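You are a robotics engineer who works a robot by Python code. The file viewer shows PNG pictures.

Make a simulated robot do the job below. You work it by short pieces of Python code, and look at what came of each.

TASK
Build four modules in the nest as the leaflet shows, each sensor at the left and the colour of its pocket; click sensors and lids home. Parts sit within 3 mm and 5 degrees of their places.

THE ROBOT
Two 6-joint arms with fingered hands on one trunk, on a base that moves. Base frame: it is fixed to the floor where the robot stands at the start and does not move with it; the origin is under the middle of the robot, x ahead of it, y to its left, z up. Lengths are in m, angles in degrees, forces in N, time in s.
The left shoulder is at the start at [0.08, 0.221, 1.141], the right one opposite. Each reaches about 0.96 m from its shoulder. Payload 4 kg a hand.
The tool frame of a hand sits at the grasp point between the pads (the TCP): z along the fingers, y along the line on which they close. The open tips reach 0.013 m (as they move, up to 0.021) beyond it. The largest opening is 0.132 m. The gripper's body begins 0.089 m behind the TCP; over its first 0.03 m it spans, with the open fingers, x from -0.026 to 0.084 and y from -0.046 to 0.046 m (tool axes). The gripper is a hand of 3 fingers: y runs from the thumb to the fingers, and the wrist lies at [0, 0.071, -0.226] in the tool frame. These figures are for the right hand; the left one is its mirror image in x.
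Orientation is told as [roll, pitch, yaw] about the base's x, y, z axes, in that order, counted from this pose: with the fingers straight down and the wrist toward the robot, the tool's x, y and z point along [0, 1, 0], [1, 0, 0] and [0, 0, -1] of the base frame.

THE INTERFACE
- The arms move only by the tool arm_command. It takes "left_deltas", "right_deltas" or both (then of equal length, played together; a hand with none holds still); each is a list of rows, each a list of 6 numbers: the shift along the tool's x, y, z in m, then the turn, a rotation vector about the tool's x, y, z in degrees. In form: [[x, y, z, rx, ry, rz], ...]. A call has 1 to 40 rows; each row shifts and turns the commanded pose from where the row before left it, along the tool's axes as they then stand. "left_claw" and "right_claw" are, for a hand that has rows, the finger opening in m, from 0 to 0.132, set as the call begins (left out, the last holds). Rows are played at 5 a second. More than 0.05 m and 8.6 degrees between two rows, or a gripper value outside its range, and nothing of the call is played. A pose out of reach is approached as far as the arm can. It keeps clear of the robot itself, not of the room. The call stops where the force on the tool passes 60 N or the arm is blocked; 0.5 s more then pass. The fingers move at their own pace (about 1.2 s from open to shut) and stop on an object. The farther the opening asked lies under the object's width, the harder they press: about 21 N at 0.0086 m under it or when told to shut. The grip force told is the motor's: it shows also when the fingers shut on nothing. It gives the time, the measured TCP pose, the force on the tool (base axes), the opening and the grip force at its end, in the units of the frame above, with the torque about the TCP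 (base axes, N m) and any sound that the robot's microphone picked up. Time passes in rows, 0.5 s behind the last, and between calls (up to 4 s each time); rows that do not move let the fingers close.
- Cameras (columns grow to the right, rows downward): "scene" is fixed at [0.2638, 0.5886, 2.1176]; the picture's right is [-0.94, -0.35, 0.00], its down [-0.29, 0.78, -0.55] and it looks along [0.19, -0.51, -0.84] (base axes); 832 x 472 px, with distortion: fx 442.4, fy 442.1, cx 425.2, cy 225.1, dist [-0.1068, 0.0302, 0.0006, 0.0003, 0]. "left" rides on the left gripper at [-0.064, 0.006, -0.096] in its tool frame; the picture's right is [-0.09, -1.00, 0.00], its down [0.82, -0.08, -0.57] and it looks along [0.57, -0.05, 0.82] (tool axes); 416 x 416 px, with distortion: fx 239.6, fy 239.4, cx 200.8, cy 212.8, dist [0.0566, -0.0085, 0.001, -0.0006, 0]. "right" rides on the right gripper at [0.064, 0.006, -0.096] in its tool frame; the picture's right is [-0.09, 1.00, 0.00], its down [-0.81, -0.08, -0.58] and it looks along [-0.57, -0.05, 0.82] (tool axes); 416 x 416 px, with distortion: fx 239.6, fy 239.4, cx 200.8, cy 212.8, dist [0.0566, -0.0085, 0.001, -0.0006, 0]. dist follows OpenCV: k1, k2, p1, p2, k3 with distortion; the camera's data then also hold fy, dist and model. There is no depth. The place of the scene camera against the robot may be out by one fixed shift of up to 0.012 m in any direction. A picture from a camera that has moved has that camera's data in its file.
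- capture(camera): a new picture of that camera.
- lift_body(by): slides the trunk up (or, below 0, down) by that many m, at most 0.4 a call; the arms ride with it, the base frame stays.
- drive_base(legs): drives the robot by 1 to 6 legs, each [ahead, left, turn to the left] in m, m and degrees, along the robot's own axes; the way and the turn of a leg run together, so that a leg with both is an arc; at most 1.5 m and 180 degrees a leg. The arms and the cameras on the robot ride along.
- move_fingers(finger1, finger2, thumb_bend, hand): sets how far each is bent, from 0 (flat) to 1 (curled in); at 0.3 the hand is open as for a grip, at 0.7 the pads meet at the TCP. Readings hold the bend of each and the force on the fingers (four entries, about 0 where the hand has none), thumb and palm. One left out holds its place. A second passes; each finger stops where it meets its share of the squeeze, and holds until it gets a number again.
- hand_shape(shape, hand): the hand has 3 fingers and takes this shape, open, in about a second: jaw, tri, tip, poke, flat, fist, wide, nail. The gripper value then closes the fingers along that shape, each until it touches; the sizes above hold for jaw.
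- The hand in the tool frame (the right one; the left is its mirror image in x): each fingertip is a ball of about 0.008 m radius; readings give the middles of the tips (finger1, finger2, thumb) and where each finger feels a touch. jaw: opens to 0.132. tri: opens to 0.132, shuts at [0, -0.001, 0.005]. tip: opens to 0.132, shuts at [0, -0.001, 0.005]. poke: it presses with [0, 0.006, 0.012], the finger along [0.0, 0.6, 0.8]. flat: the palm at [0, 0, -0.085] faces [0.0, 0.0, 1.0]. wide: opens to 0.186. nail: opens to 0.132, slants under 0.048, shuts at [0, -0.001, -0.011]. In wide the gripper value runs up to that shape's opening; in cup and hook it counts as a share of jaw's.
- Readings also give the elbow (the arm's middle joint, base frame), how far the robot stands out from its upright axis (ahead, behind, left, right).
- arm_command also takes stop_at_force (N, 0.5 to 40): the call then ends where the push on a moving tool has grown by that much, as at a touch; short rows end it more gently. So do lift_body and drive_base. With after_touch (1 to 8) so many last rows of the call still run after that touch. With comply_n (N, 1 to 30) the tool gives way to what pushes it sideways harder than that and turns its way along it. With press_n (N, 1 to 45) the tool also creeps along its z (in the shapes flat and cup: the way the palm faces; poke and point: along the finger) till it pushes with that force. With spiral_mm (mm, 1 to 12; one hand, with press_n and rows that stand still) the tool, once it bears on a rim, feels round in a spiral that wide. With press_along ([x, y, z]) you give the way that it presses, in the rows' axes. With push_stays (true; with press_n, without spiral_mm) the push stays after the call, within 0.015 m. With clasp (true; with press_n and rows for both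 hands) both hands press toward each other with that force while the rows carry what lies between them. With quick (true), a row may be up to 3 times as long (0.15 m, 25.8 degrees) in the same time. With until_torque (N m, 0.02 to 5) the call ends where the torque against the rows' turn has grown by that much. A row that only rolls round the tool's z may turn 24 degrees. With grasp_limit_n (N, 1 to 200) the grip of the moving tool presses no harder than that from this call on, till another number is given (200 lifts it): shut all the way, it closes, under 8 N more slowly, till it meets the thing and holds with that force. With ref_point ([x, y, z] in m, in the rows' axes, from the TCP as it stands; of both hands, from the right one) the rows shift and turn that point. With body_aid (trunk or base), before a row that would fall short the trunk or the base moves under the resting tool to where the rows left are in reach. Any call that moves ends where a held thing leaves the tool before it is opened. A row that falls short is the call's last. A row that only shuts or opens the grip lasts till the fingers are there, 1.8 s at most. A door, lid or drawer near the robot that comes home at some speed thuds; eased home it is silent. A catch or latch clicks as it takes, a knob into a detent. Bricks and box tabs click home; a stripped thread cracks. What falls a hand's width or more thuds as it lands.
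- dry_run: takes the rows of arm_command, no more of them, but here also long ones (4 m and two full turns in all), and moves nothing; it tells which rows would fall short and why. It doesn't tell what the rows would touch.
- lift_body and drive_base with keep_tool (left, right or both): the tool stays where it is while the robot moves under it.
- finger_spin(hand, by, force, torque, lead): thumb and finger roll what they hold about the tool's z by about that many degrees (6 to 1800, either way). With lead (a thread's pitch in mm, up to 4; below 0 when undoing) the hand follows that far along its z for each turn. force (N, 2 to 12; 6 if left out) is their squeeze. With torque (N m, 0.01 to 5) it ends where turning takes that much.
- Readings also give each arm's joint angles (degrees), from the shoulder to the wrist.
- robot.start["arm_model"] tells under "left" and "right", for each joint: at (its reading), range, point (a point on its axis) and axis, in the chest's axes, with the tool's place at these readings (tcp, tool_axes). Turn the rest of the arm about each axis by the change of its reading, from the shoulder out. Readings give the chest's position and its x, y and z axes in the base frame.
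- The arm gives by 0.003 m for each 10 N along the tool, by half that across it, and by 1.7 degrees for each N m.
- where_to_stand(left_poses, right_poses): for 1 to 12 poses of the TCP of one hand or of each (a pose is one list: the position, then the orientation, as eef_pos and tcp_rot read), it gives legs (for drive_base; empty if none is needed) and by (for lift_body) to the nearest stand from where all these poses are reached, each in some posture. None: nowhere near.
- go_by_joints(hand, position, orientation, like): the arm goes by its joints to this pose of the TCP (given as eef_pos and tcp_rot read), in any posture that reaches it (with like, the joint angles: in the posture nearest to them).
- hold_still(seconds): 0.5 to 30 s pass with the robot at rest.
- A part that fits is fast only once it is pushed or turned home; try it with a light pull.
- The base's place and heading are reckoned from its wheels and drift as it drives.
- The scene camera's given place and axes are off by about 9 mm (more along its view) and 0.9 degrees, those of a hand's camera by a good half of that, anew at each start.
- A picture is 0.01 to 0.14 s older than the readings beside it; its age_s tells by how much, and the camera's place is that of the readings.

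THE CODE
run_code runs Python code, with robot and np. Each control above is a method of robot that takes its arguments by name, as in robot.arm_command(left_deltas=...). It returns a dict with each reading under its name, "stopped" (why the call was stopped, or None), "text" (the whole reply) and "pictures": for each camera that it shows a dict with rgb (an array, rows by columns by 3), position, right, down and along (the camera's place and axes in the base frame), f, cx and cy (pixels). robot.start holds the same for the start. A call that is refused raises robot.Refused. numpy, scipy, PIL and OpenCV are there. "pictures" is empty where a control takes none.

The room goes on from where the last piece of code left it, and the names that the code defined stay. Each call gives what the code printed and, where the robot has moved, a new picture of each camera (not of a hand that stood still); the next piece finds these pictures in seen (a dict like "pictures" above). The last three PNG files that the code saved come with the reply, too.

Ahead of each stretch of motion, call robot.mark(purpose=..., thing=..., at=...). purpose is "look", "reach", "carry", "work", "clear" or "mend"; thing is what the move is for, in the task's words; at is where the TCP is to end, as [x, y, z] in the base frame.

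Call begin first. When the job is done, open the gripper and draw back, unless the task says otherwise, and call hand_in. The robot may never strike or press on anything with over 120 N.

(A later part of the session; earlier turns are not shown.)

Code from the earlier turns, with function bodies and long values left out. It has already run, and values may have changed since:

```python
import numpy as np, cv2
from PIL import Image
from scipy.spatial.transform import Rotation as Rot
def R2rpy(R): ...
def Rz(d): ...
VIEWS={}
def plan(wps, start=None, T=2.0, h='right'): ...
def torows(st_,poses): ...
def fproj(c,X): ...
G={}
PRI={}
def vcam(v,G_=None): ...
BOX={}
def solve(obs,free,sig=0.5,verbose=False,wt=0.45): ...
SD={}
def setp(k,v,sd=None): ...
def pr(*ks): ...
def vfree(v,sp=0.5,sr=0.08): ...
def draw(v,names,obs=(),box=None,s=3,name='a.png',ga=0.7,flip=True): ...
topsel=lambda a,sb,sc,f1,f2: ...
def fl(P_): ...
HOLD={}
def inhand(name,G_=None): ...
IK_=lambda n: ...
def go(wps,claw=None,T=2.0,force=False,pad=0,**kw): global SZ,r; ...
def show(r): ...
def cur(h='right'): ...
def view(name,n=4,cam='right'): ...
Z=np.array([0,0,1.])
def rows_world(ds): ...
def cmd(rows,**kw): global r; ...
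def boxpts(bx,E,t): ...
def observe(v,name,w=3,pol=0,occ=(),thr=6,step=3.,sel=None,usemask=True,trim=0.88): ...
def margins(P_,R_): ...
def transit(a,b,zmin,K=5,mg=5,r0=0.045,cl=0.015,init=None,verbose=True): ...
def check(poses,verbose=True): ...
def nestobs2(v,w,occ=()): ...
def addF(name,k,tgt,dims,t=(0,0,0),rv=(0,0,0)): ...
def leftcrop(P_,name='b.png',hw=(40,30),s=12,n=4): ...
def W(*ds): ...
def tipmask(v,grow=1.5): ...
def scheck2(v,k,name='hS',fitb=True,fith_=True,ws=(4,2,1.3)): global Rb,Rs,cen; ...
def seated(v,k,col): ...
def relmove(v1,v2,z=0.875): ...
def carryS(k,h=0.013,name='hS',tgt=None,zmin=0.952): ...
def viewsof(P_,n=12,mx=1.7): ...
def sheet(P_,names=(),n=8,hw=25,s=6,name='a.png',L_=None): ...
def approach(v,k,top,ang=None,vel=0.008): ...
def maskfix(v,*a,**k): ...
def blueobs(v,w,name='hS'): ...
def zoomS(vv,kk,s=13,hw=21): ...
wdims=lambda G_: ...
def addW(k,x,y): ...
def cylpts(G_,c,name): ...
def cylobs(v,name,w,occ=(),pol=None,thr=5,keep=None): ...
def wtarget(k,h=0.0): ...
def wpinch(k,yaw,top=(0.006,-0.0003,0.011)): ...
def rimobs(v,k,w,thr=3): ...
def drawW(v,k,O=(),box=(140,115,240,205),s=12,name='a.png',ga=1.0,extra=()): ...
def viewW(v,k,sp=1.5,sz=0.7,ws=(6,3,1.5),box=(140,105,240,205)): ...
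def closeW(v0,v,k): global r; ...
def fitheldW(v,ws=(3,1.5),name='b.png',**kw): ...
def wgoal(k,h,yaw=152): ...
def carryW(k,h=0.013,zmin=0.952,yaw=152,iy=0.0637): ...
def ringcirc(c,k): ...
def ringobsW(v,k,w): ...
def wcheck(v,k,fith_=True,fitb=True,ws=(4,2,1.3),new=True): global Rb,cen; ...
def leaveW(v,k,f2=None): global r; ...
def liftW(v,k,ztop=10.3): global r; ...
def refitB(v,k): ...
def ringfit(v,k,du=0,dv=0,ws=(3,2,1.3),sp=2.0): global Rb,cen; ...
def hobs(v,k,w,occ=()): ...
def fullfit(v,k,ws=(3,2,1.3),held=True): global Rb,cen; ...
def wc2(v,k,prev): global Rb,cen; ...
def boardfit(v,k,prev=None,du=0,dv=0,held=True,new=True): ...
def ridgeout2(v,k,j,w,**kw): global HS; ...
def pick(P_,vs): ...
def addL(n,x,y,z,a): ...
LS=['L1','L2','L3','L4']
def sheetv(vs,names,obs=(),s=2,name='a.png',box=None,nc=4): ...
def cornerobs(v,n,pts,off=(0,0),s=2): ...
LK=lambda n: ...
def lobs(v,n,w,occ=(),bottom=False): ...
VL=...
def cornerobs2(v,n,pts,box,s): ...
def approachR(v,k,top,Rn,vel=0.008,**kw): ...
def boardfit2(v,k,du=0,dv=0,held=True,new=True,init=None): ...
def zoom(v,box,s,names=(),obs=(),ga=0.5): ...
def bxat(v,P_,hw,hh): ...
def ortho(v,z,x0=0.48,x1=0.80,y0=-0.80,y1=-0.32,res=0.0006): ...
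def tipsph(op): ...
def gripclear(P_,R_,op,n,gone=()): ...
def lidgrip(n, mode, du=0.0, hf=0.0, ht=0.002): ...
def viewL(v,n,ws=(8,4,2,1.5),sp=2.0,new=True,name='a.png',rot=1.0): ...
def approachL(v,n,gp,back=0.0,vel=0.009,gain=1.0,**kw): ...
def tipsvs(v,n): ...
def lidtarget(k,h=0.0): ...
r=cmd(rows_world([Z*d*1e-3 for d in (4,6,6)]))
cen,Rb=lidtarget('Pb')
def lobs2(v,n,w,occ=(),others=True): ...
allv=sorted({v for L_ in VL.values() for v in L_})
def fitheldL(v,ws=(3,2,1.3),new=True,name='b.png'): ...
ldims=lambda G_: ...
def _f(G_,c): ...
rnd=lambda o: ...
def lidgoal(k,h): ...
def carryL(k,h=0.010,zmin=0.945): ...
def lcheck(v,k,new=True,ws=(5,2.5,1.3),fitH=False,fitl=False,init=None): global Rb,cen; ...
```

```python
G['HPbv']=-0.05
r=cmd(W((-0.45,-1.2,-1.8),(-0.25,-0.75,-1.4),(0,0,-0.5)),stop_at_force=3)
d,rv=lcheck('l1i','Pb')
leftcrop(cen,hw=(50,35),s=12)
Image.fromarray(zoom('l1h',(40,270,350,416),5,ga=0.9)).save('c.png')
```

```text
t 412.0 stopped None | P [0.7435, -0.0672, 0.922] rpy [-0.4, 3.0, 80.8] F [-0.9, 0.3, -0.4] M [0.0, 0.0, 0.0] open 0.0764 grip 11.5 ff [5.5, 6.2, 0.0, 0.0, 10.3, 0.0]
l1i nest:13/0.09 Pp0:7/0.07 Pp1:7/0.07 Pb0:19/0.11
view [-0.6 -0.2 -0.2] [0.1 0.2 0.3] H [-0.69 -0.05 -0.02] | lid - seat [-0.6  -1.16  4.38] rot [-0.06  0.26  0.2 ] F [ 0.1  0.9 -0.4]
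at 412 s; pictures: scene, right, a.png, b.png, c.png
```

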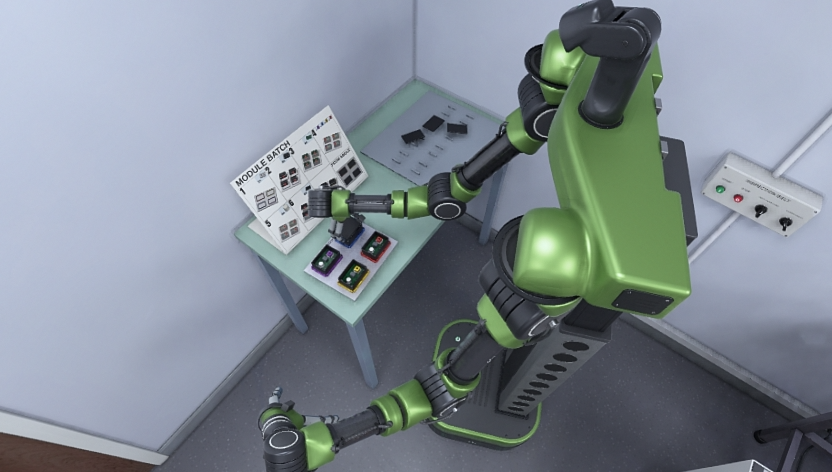

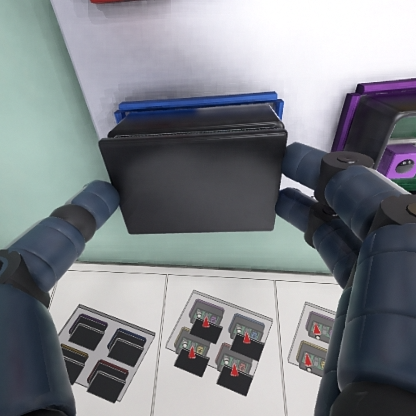

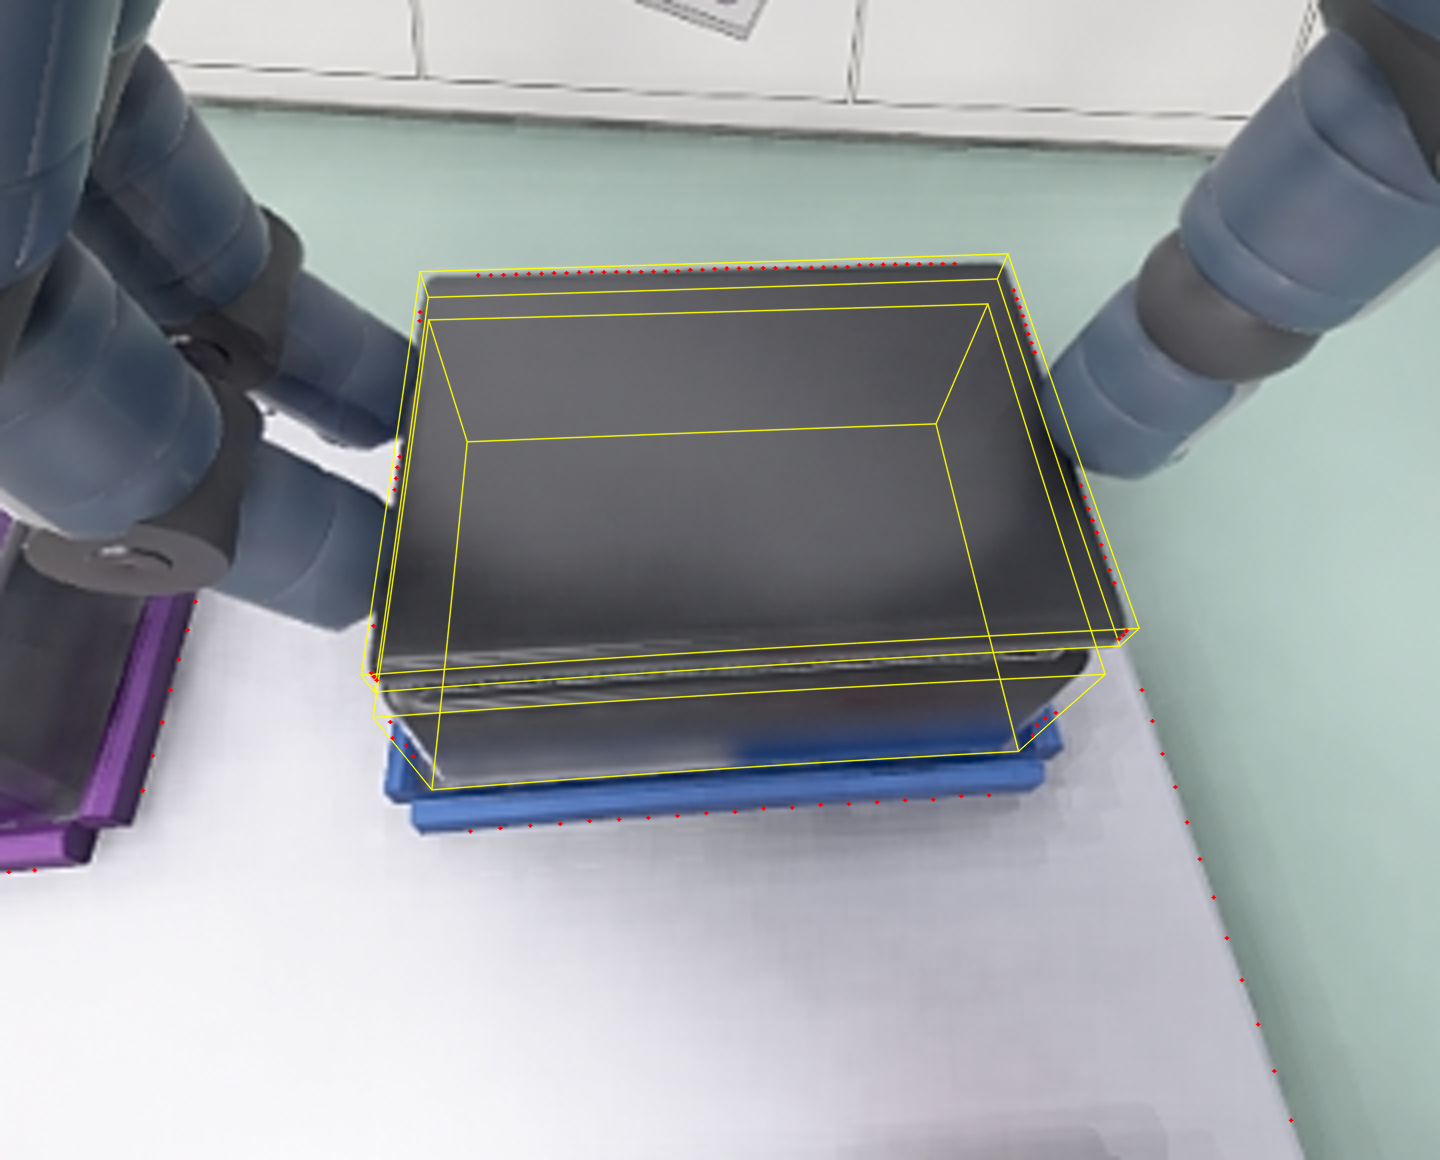

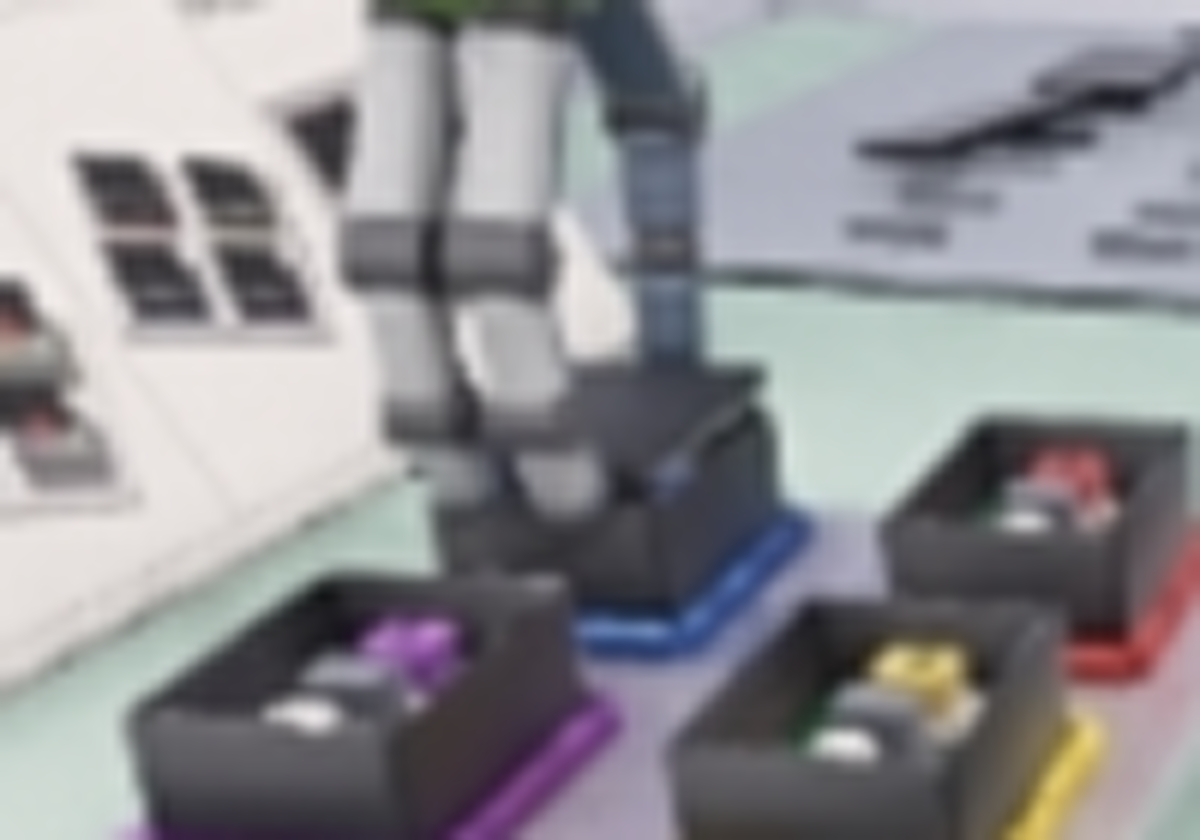

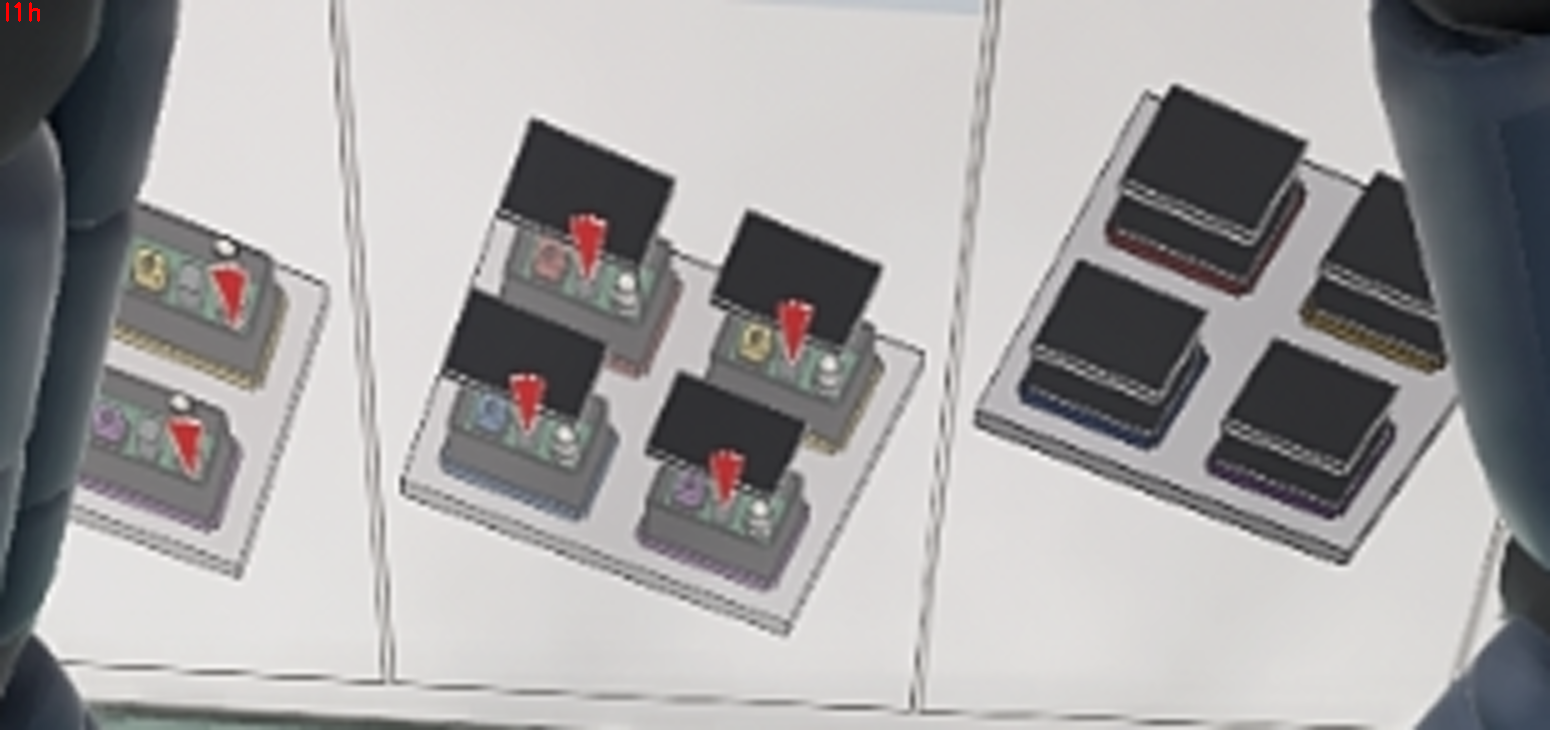

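```python
r=cmd(W((0.25,0.5,-0.3),(0,0.05,-0.4)),stop_at_force=2.5)
d,rv=lcheck('l1j','Pb')
```

```text
t 412.6 stopped None | P [0.7434, -0.0676, 0.922] rpy [-0.5, 3.0, 80.8] F [-1.0, -0.2, -0.5] M [-0.01, -0.02, 0.0] open 0.0764 grip 12.1 ff [5.6, 6.2, 0.1, 0.0, 10.3, 0.0]
l1j nest:13/0.06 Pp0:7/0.12 Pp1:7/0.05 Pb0:19/0.09
view [-0.7 -0.2 -0.2] [0.1 0.2 0.3] H [-0.69 -0.05 -0.02] | lid - seat [-1.01 -1.05  4.35] rot [-0.13  0.26  0.21] F [-0.4  1.  -0.5]
at 413 s; pictures: scene, a.png
```

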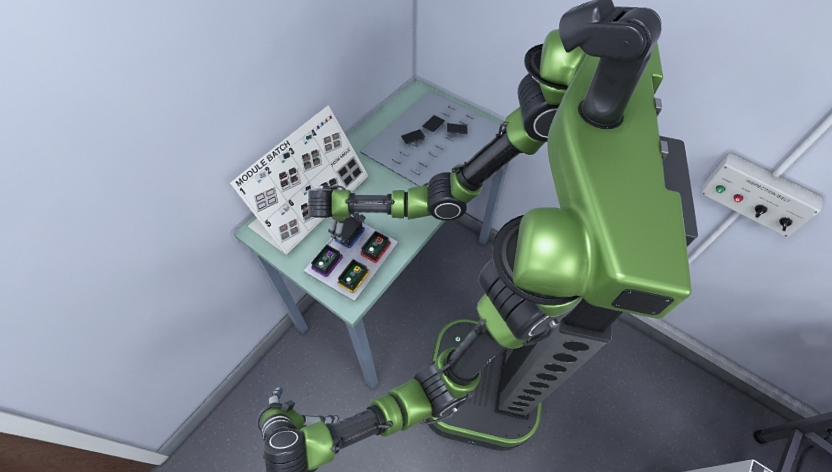

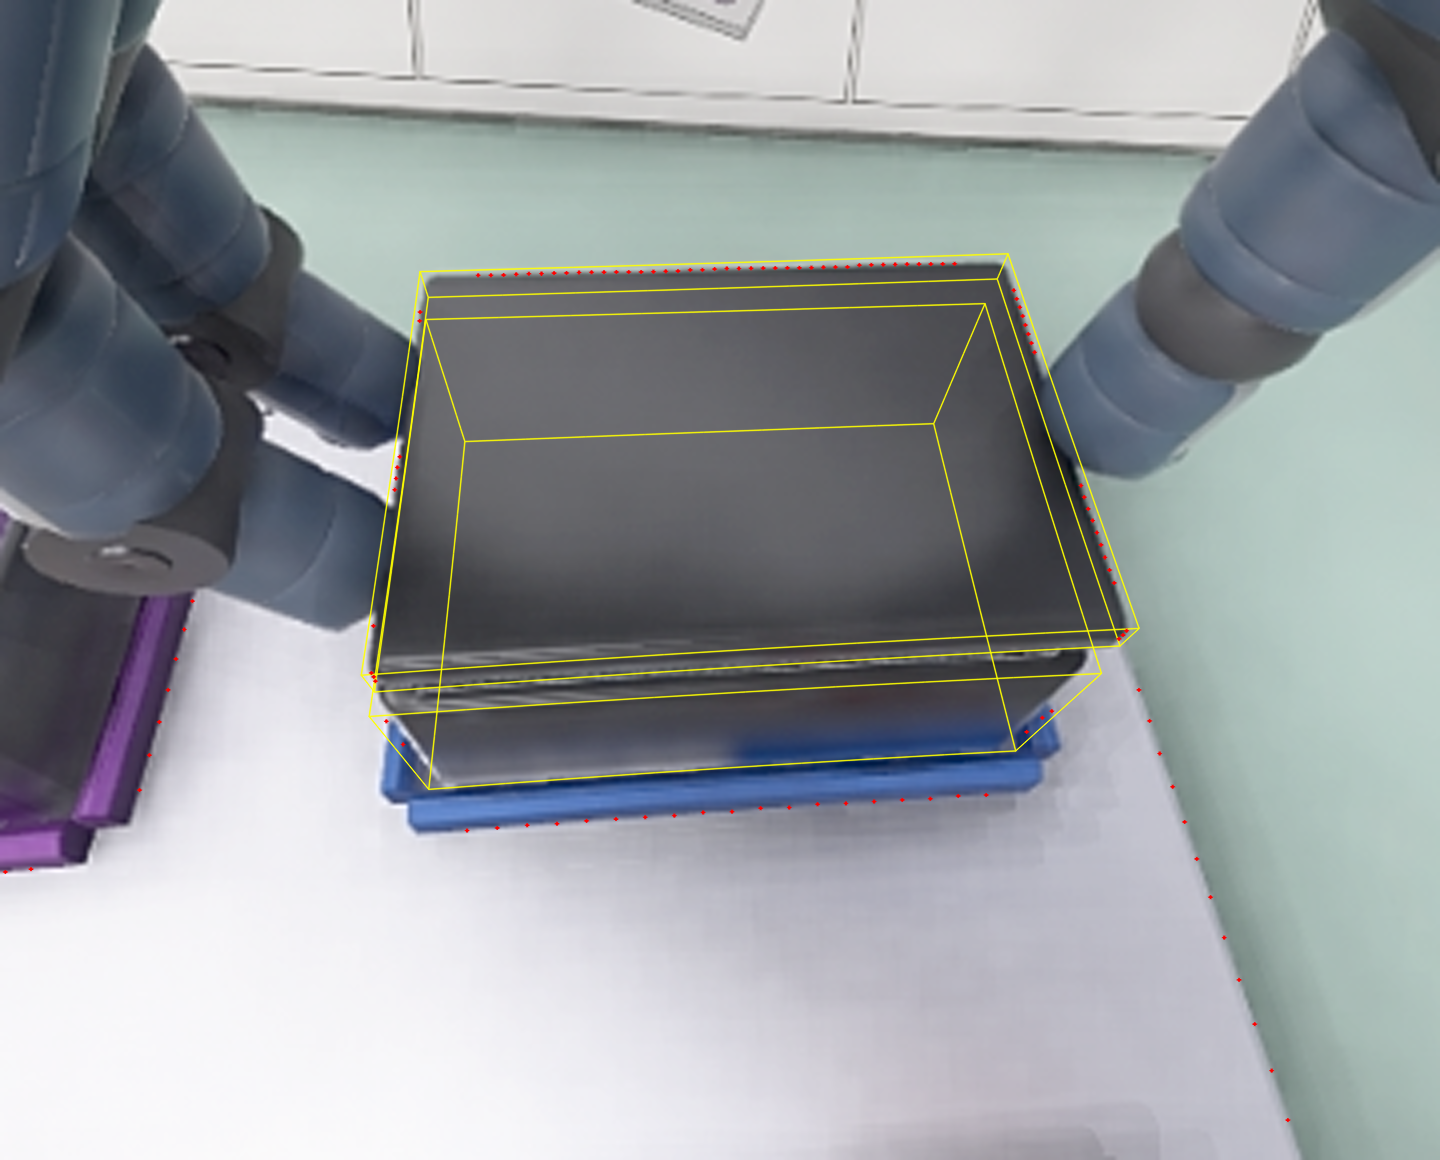

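```python
r=cmd(W((0.7,0.7,-0.2),(0.2,0.2,-0.3)),stop_at_force=2.5)
d,rv=lcheck('l1k','Pb')
```

```text
t 413.2 stopped None | P [0.7425, -0.0655, 0.9212] rpy [-0.5, 3.0, 80.8] F [0.5, -0.5, -0.4] M [-0.01, 0.02, 0.0] open 0.0763 grip 12.1 ff [5.5, 6.2, 0.0, 0.0, 10.4, 0.1]
l1k nest:14/0.07 Pp0:7/0.06 Pp1:7/0.09 Pb0:19/0.14 Pr2:2/0.87
view [-0.1 -0.2 -0.4] [0.1 0.2 0.3] H [-0.69 -0.05 -0.02] | lid - seat [ 0.35 -0.17  3.69] rot [-0.19  0.25  0.19] F [-0.4 -0.6 -0.4]
at 413 s; pictures: scene, a.png
```

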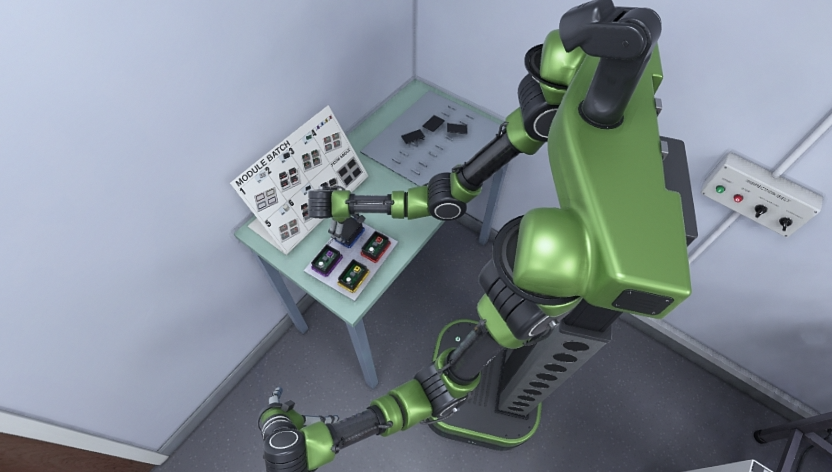

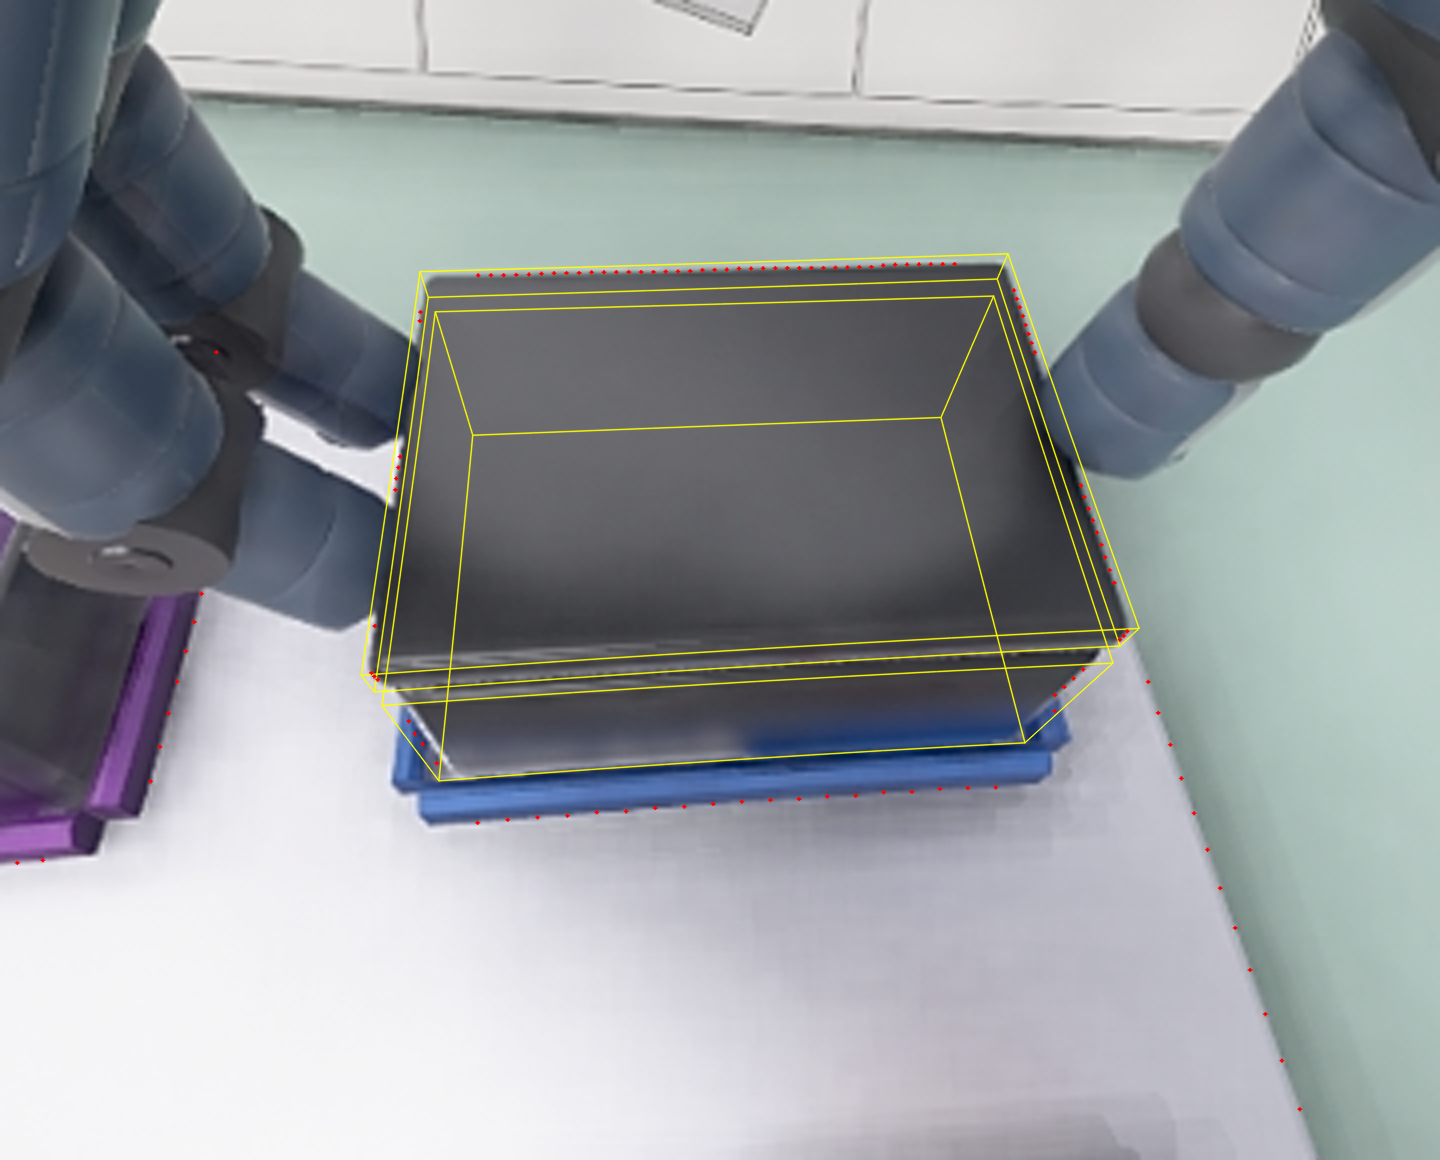

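```python
r=cmd(W(*[(0,0,-0.9)]*4,*[(0,0,-0.6)]*4),stop_at_force=4)
d,rv=lcheck('l1l','Pb'); O=fitheldL('l1l',new=False,ws=(2,1.3)) if False else None
print(r.get('right_touch')); leftcrop(cen,hw=(40,28),s=14)
```

```text
t 415.5 stopped stopped in row 8 (right hand): the force on the tool changed by as much as was asked; the commanded pose now lies on the row's line, as far along as the tool got | P [0.7423, -0.0659, 0.9183] rpy [-0.4, 3.0, 80.8] F [-1.3, 0.6, 1.6] M [0.0, 0.02, 0.04] open 0.076 grip 12.0 ff [5.3, 6.1, 0.0, 0.0, 10.6, 0.0]
   > heard: snap
   > stopped in row 8 (right hand): the force on the tool changed by as much as was asked; the commanded pose now lies on the row's line, as far along as the tool got
l1l nest:14/0.11 Pp0:7/0.09 Pp1:7/0.15 Pb0:20/0.13 Pr2:3/1.20
view [-0.3 -0.6 -0.7] [0.1 0.2 0.3] H [-0.69 -0.05 -0.02] | lid - seat [0.25 0.16 0.89] rot [-0.07  0.25  0.24] F [0.4 1.4 1.6]
[[0.0111, 0.0399, 0.006], [-0.0105, 0.0395, 0.005], [0.0006, -0.0418, 0.0067]]
at 416 s; pictures: scene, a.png, b.png
```

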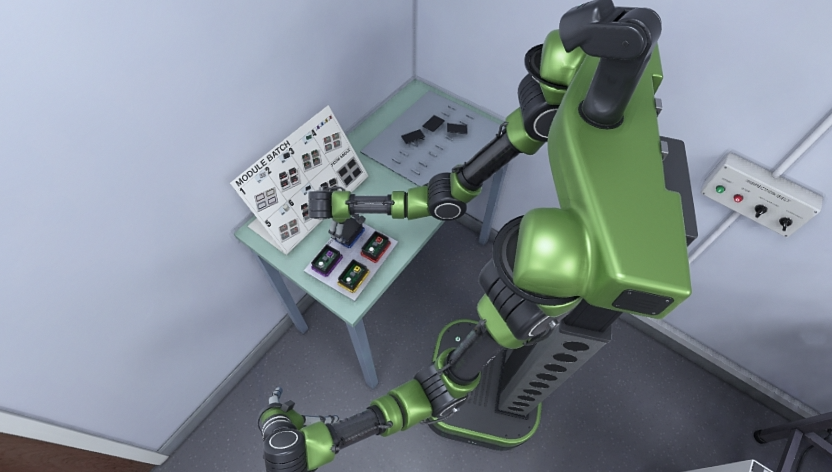

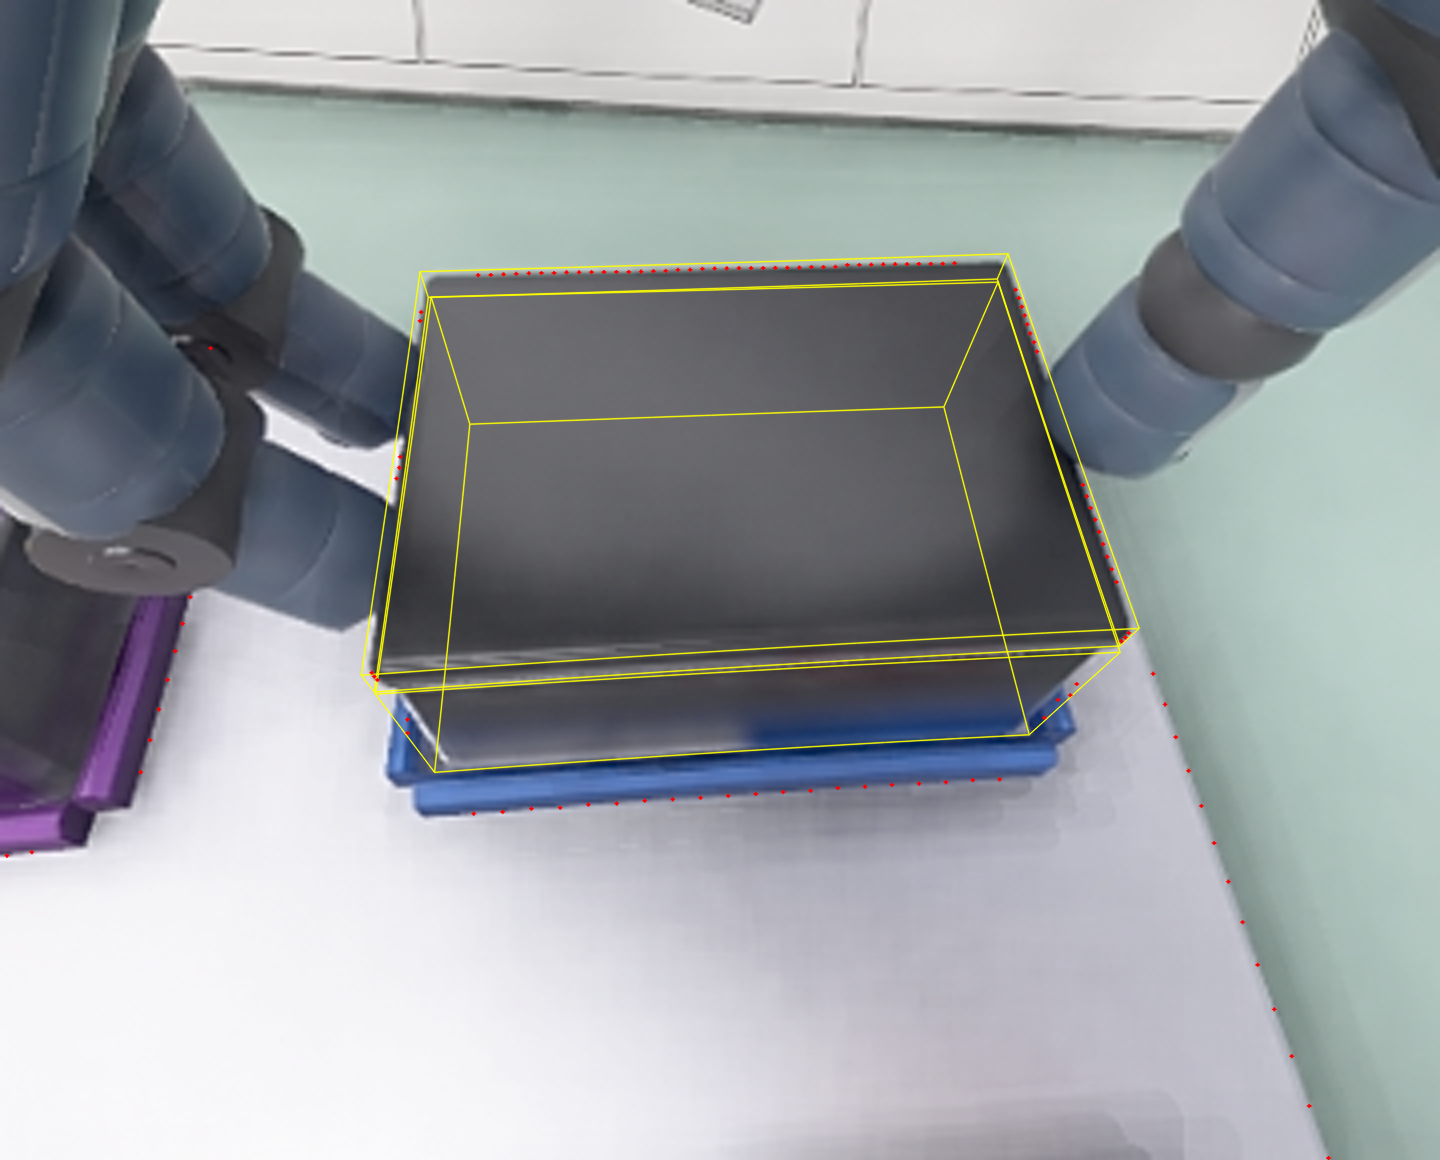

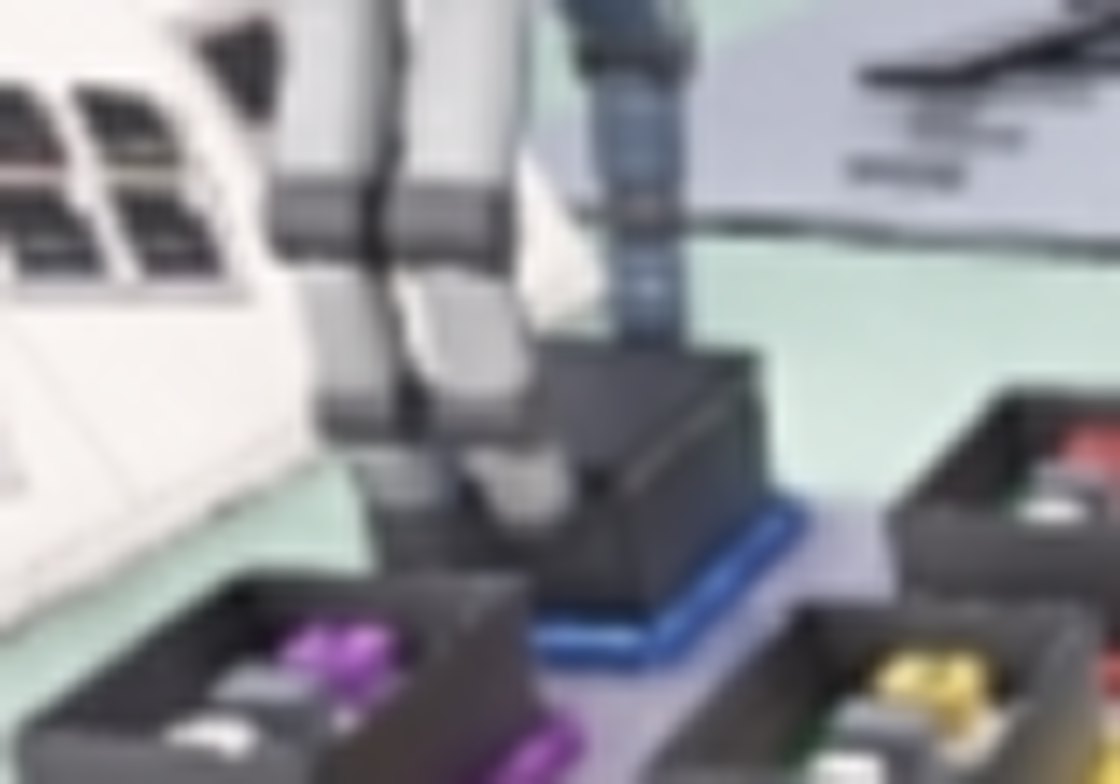

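```python
robot.mark(purpose='work',thing='lid',at=fl(cur()[0]-Z*0.001))
r=cmd(W(*[(0,0,-0.8)]*6),stop_at_force=8)
d,rv=lcheck('l1m','Pb'); print(r.get('right_touch'))
k0={q_:G[q_] for q_ in IK_('hL')}
for q_ in k0: PRI[q_]=(G[q_],0.5)
for w in (2,1.3): O=lobs2('l1m','hL',w,others=False)[:1]; solve(O,IK_('hL'),verbose=w<2)
print(np.round([G[q_]-k0[q_] for q_ in k0],2)); d,rv=lcheck('l1m','Pb',new=False)
```

```text
t 417.3 stopped stopped in row 6 (right hand): the force on the tool changed by as much as was asked; the commanded pose now lies on the row's line, as far along as the tool got | P [0.7421, -0.0662, 0.9174] rpy [-0.4, 3.0, 80.8] F [-2.4, 0.6, 3.7] M [-0.04, -0.02, 0.0] open 0.0757 grip 12.5 ff [5.8, 5.3, 0.0, 0.0, 11.4, 0.0]
   > stopped in row 6 (right hand): the force on the tool changed by as much as was asked; the commanded pose now lies on the row's line, as far along as the tool got
l1m nest:14/0.11 Pp0:7/0.12 Pp1:7/0.09 Pb0:20/0.10 Pr2:2/1.21
view [ 0.1 -0.  -0.7] [0.1 0.2 0.3] H [-0.69 -0.05 -0.02] | lid - seat [ 0.42 -0.15  0.06] rot [-0.04  0.27  0.23] F [0.2 2.5 3.7]
[[0.0114, 0.0396, 0.0049], [-0.0108, 0.0397, 0.0048], [0.0, -0.0419, 0.0058]]
l1m hL:69/0.09
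[-0.43  0.08  0.55 -0.03 -0.09 -0.18]
l1m nest:14/0.10 Pp0:7/0.11 Pp1:7/0.10 Pb0:20/0.10 Pr2:2/1.21
view [ 0.1 -0.  -0.7] [0.1 0.2 0.3] H [-0.69 -0.05 -0.02] | lid - seat [ 0.03 -0.08  0.63] rot [-0.07  0.19  0.05] F [0.2 2.5 3.7]
at 417 s; pictures: scene, a.png
```

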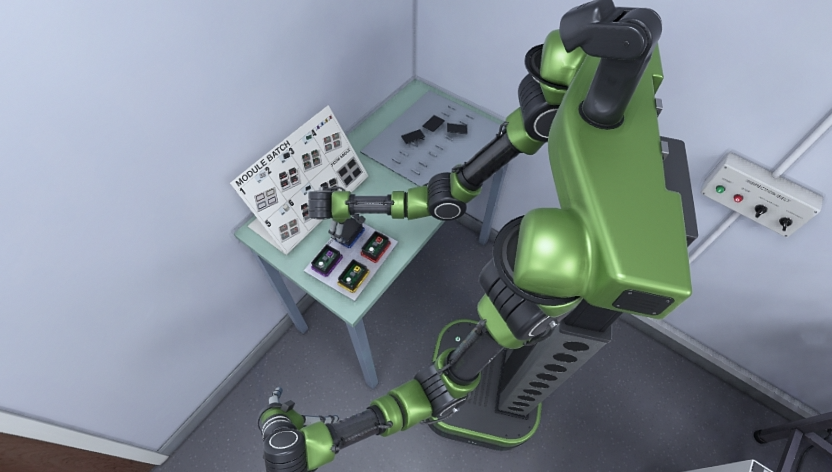

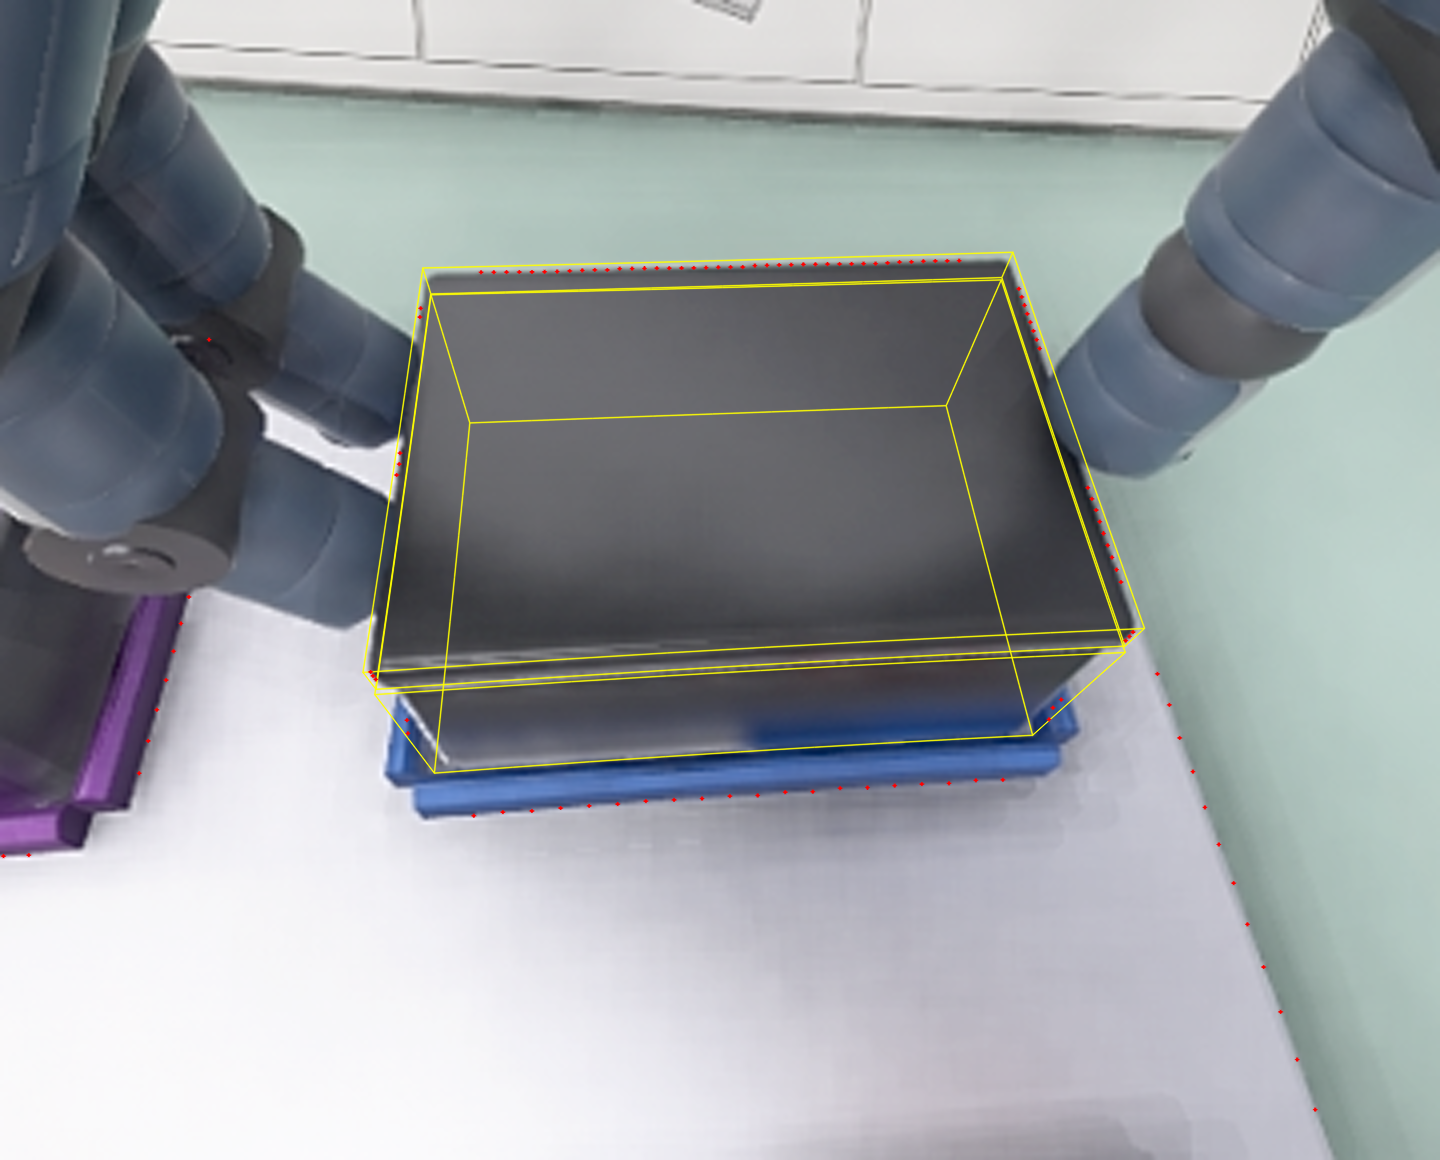

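```python
def leaveL(v,k,op,h=0.032):
    global r
    P0,R0c=cur(); robot.mark(purpose='clear',thing='lid',at=fl(P0+Z*h))
    rows=rows_world([Z*x for x in (0.0008,0.002,0.006,0.011,h-0.0198)]); r=robot.arm_command(right_deltas=rows,right_claw=float(op)); show(r)
    view(v); maskfix(v,90); return seatL(v,k)
def seatL(v,k):
    nm='LP'+k; ks=vfree(v)
    if nm not in BOX: addF(nm,k,lidtarget,ldims,(0,0,0),(0,0,0))
    for q_ in IK_(nm): PRI[q_]=(0,1.5)
    for i in (3,4,5): PRI[ks[i]]=(0,1.5 if i<5 else 1.0)
    occ=[n for n in BOX if n.startswith('LP')]
    for w in (5,2.5,1.3): O2=nestobs2(v,w,occ); solve(O2,ks,verbose=w<2)
    for w in (3,1.5): O=lobs2(v,nm,w,others=False)[:1]; solve(O,IK_(nm),verbose=w<2)
    print('view',np.round([G[q_] for q_ in ks[3:]],1),np.round([SD[q_] for q_ in ks[3:]],1),'lid vs seat',{q_[-2:]:round(G[q_],2) for q_ in IK_(nm)},np.round([SD[q_] for q_ in IK_(nm)],1))
    c=vcam(v); bx_=bxat(v,BOX[nm](G,c)[0]-Z*0.01,110,95)
    Image.fromarray(np.hstack([zoom(v,bx_,4,[nm],O+O2,ga=0.6),zoom(v,bx_,4,ga=0.5)])).save('a.png')
leaveL('l1n','Pb',0.096)
```

```text
t 420.5 stopped None | P [0.7407, -0.0669, 0.9495] rpy [-0.5, 3.0, 80.8] F [-0.2, 0.0, 0.1] M [-0.01, -0.02, -0.01] open 0.0946 grip 0.0 ff [0.0, 0.0, 0.0, 0.0, 0.0, 0.0]
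l1n nest:29/0.18 Pp0:10/0.06 Pp1:6/0.32 Pb0:16/0.22 Pr2:14/0.22
l1n LPPb:94/0.05
view [ 0.5 -0.1 -0.2] [0.1 0.2 0.4] lid vs seat {'t0': np.float64(-0.13), 't1': np.float64(0.21), 't2': np.float64(1.04), 'r0': np.float64(-0.09), 'r1': np.float64(-0.05), 'r2': np.float64(-0.06)} [0.2 0.3 0.3 0.8 0.8 0.4]
at 420 s; pictures: scene, right, a.png
```

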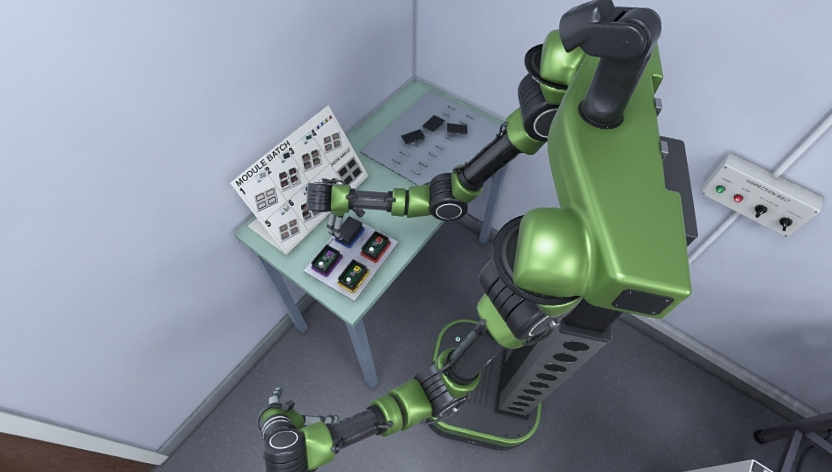

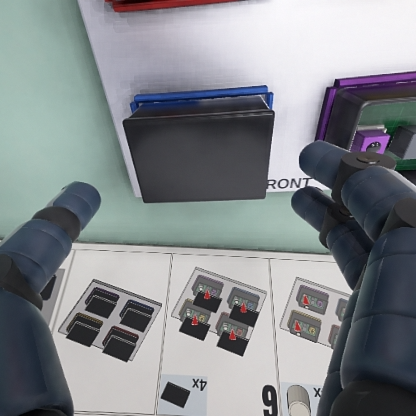

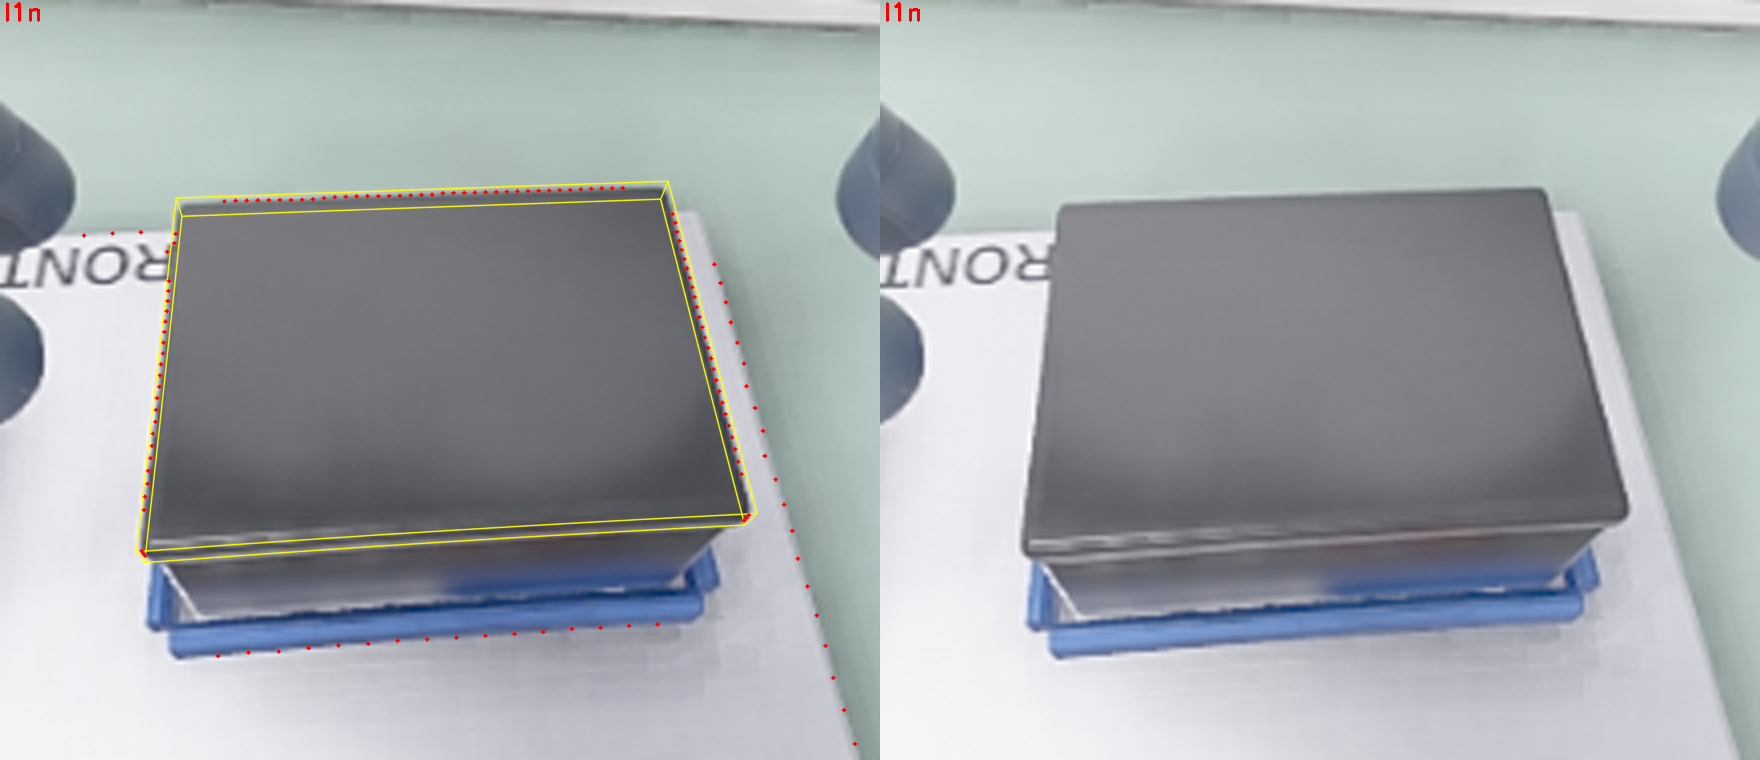

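```python
GP=(0,-0.006,0.001,0.003)
PG,RG=lidgrip('L2',*GP); print(PG,R2rpy(RG),margins(PG,RG),gripclear(PG,RG,0.064,'L2',gone=('L1',)))
pre=PG-RG[:,2]*0.026
tr_=transit(cur(),(pre+Z*0.035,RG),0.955,mg=3)
st_,poses=plan(tr_+[(pre,RG,0.02),(PG,RG,0.02)]); w,qs=check(poses); rows=torows(st_,poses); print(robot.dry_run(right_deltas=rows)['text'][:400])
print(robot.start['arm_model']['right'].keys() if isinstance(robot.start['arm_model']['right'],dict) else '')
am=robot.start['arm_model']['right']; print([ (j.get('range')) for j in (am['joints'] if 'joints' in am else [])])
```

```text
[ 0.71014937 -0.57332142  0.88834876] [  4.74889256  -8.79186077 134.52239472] (array([ 61.13464926,  57.11862079, 100.54340109,  64.70375778,
        35.29624222,   1.17233916,  18.31440808]), array([  45.86535074,   34.18594542,    0.        ,   46.45659891,
         -9.51179492,  -50.29624222, -170.82766084])) {'mat': np.float64(0.2), 'rail2': np.float64(3.0)}
[[742, -68, 951, 81, 0, 3], [737, -152, 955, 90, 0, 1], [732, -237, 955, 99, -1, -1], [728, -321, 955, 108, -2, -3], [723, -406, 955, 117, -3, -5], [719, -490, 955, 126, -4, -7], [714, -575, 949, 135, -5, -9]]
rows 17 margins [61 38 60  2 35  0 18] max step 8.9 room 0.088 q_end [  46   34    0   46  -10  -50 -171]
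every row is in reach
right fingertips at the last pose, as now bent (base frame): [[0.663, -0.541, 0.891], [0.681, -0.524, 0.889], [0.75, -0.612, 0.873]]
dict_keys(['at', 'range', 'point', 'axis', 'slides', 'tcp', 'tool_axes'])
[]
at 420 s; pictures: scene
```

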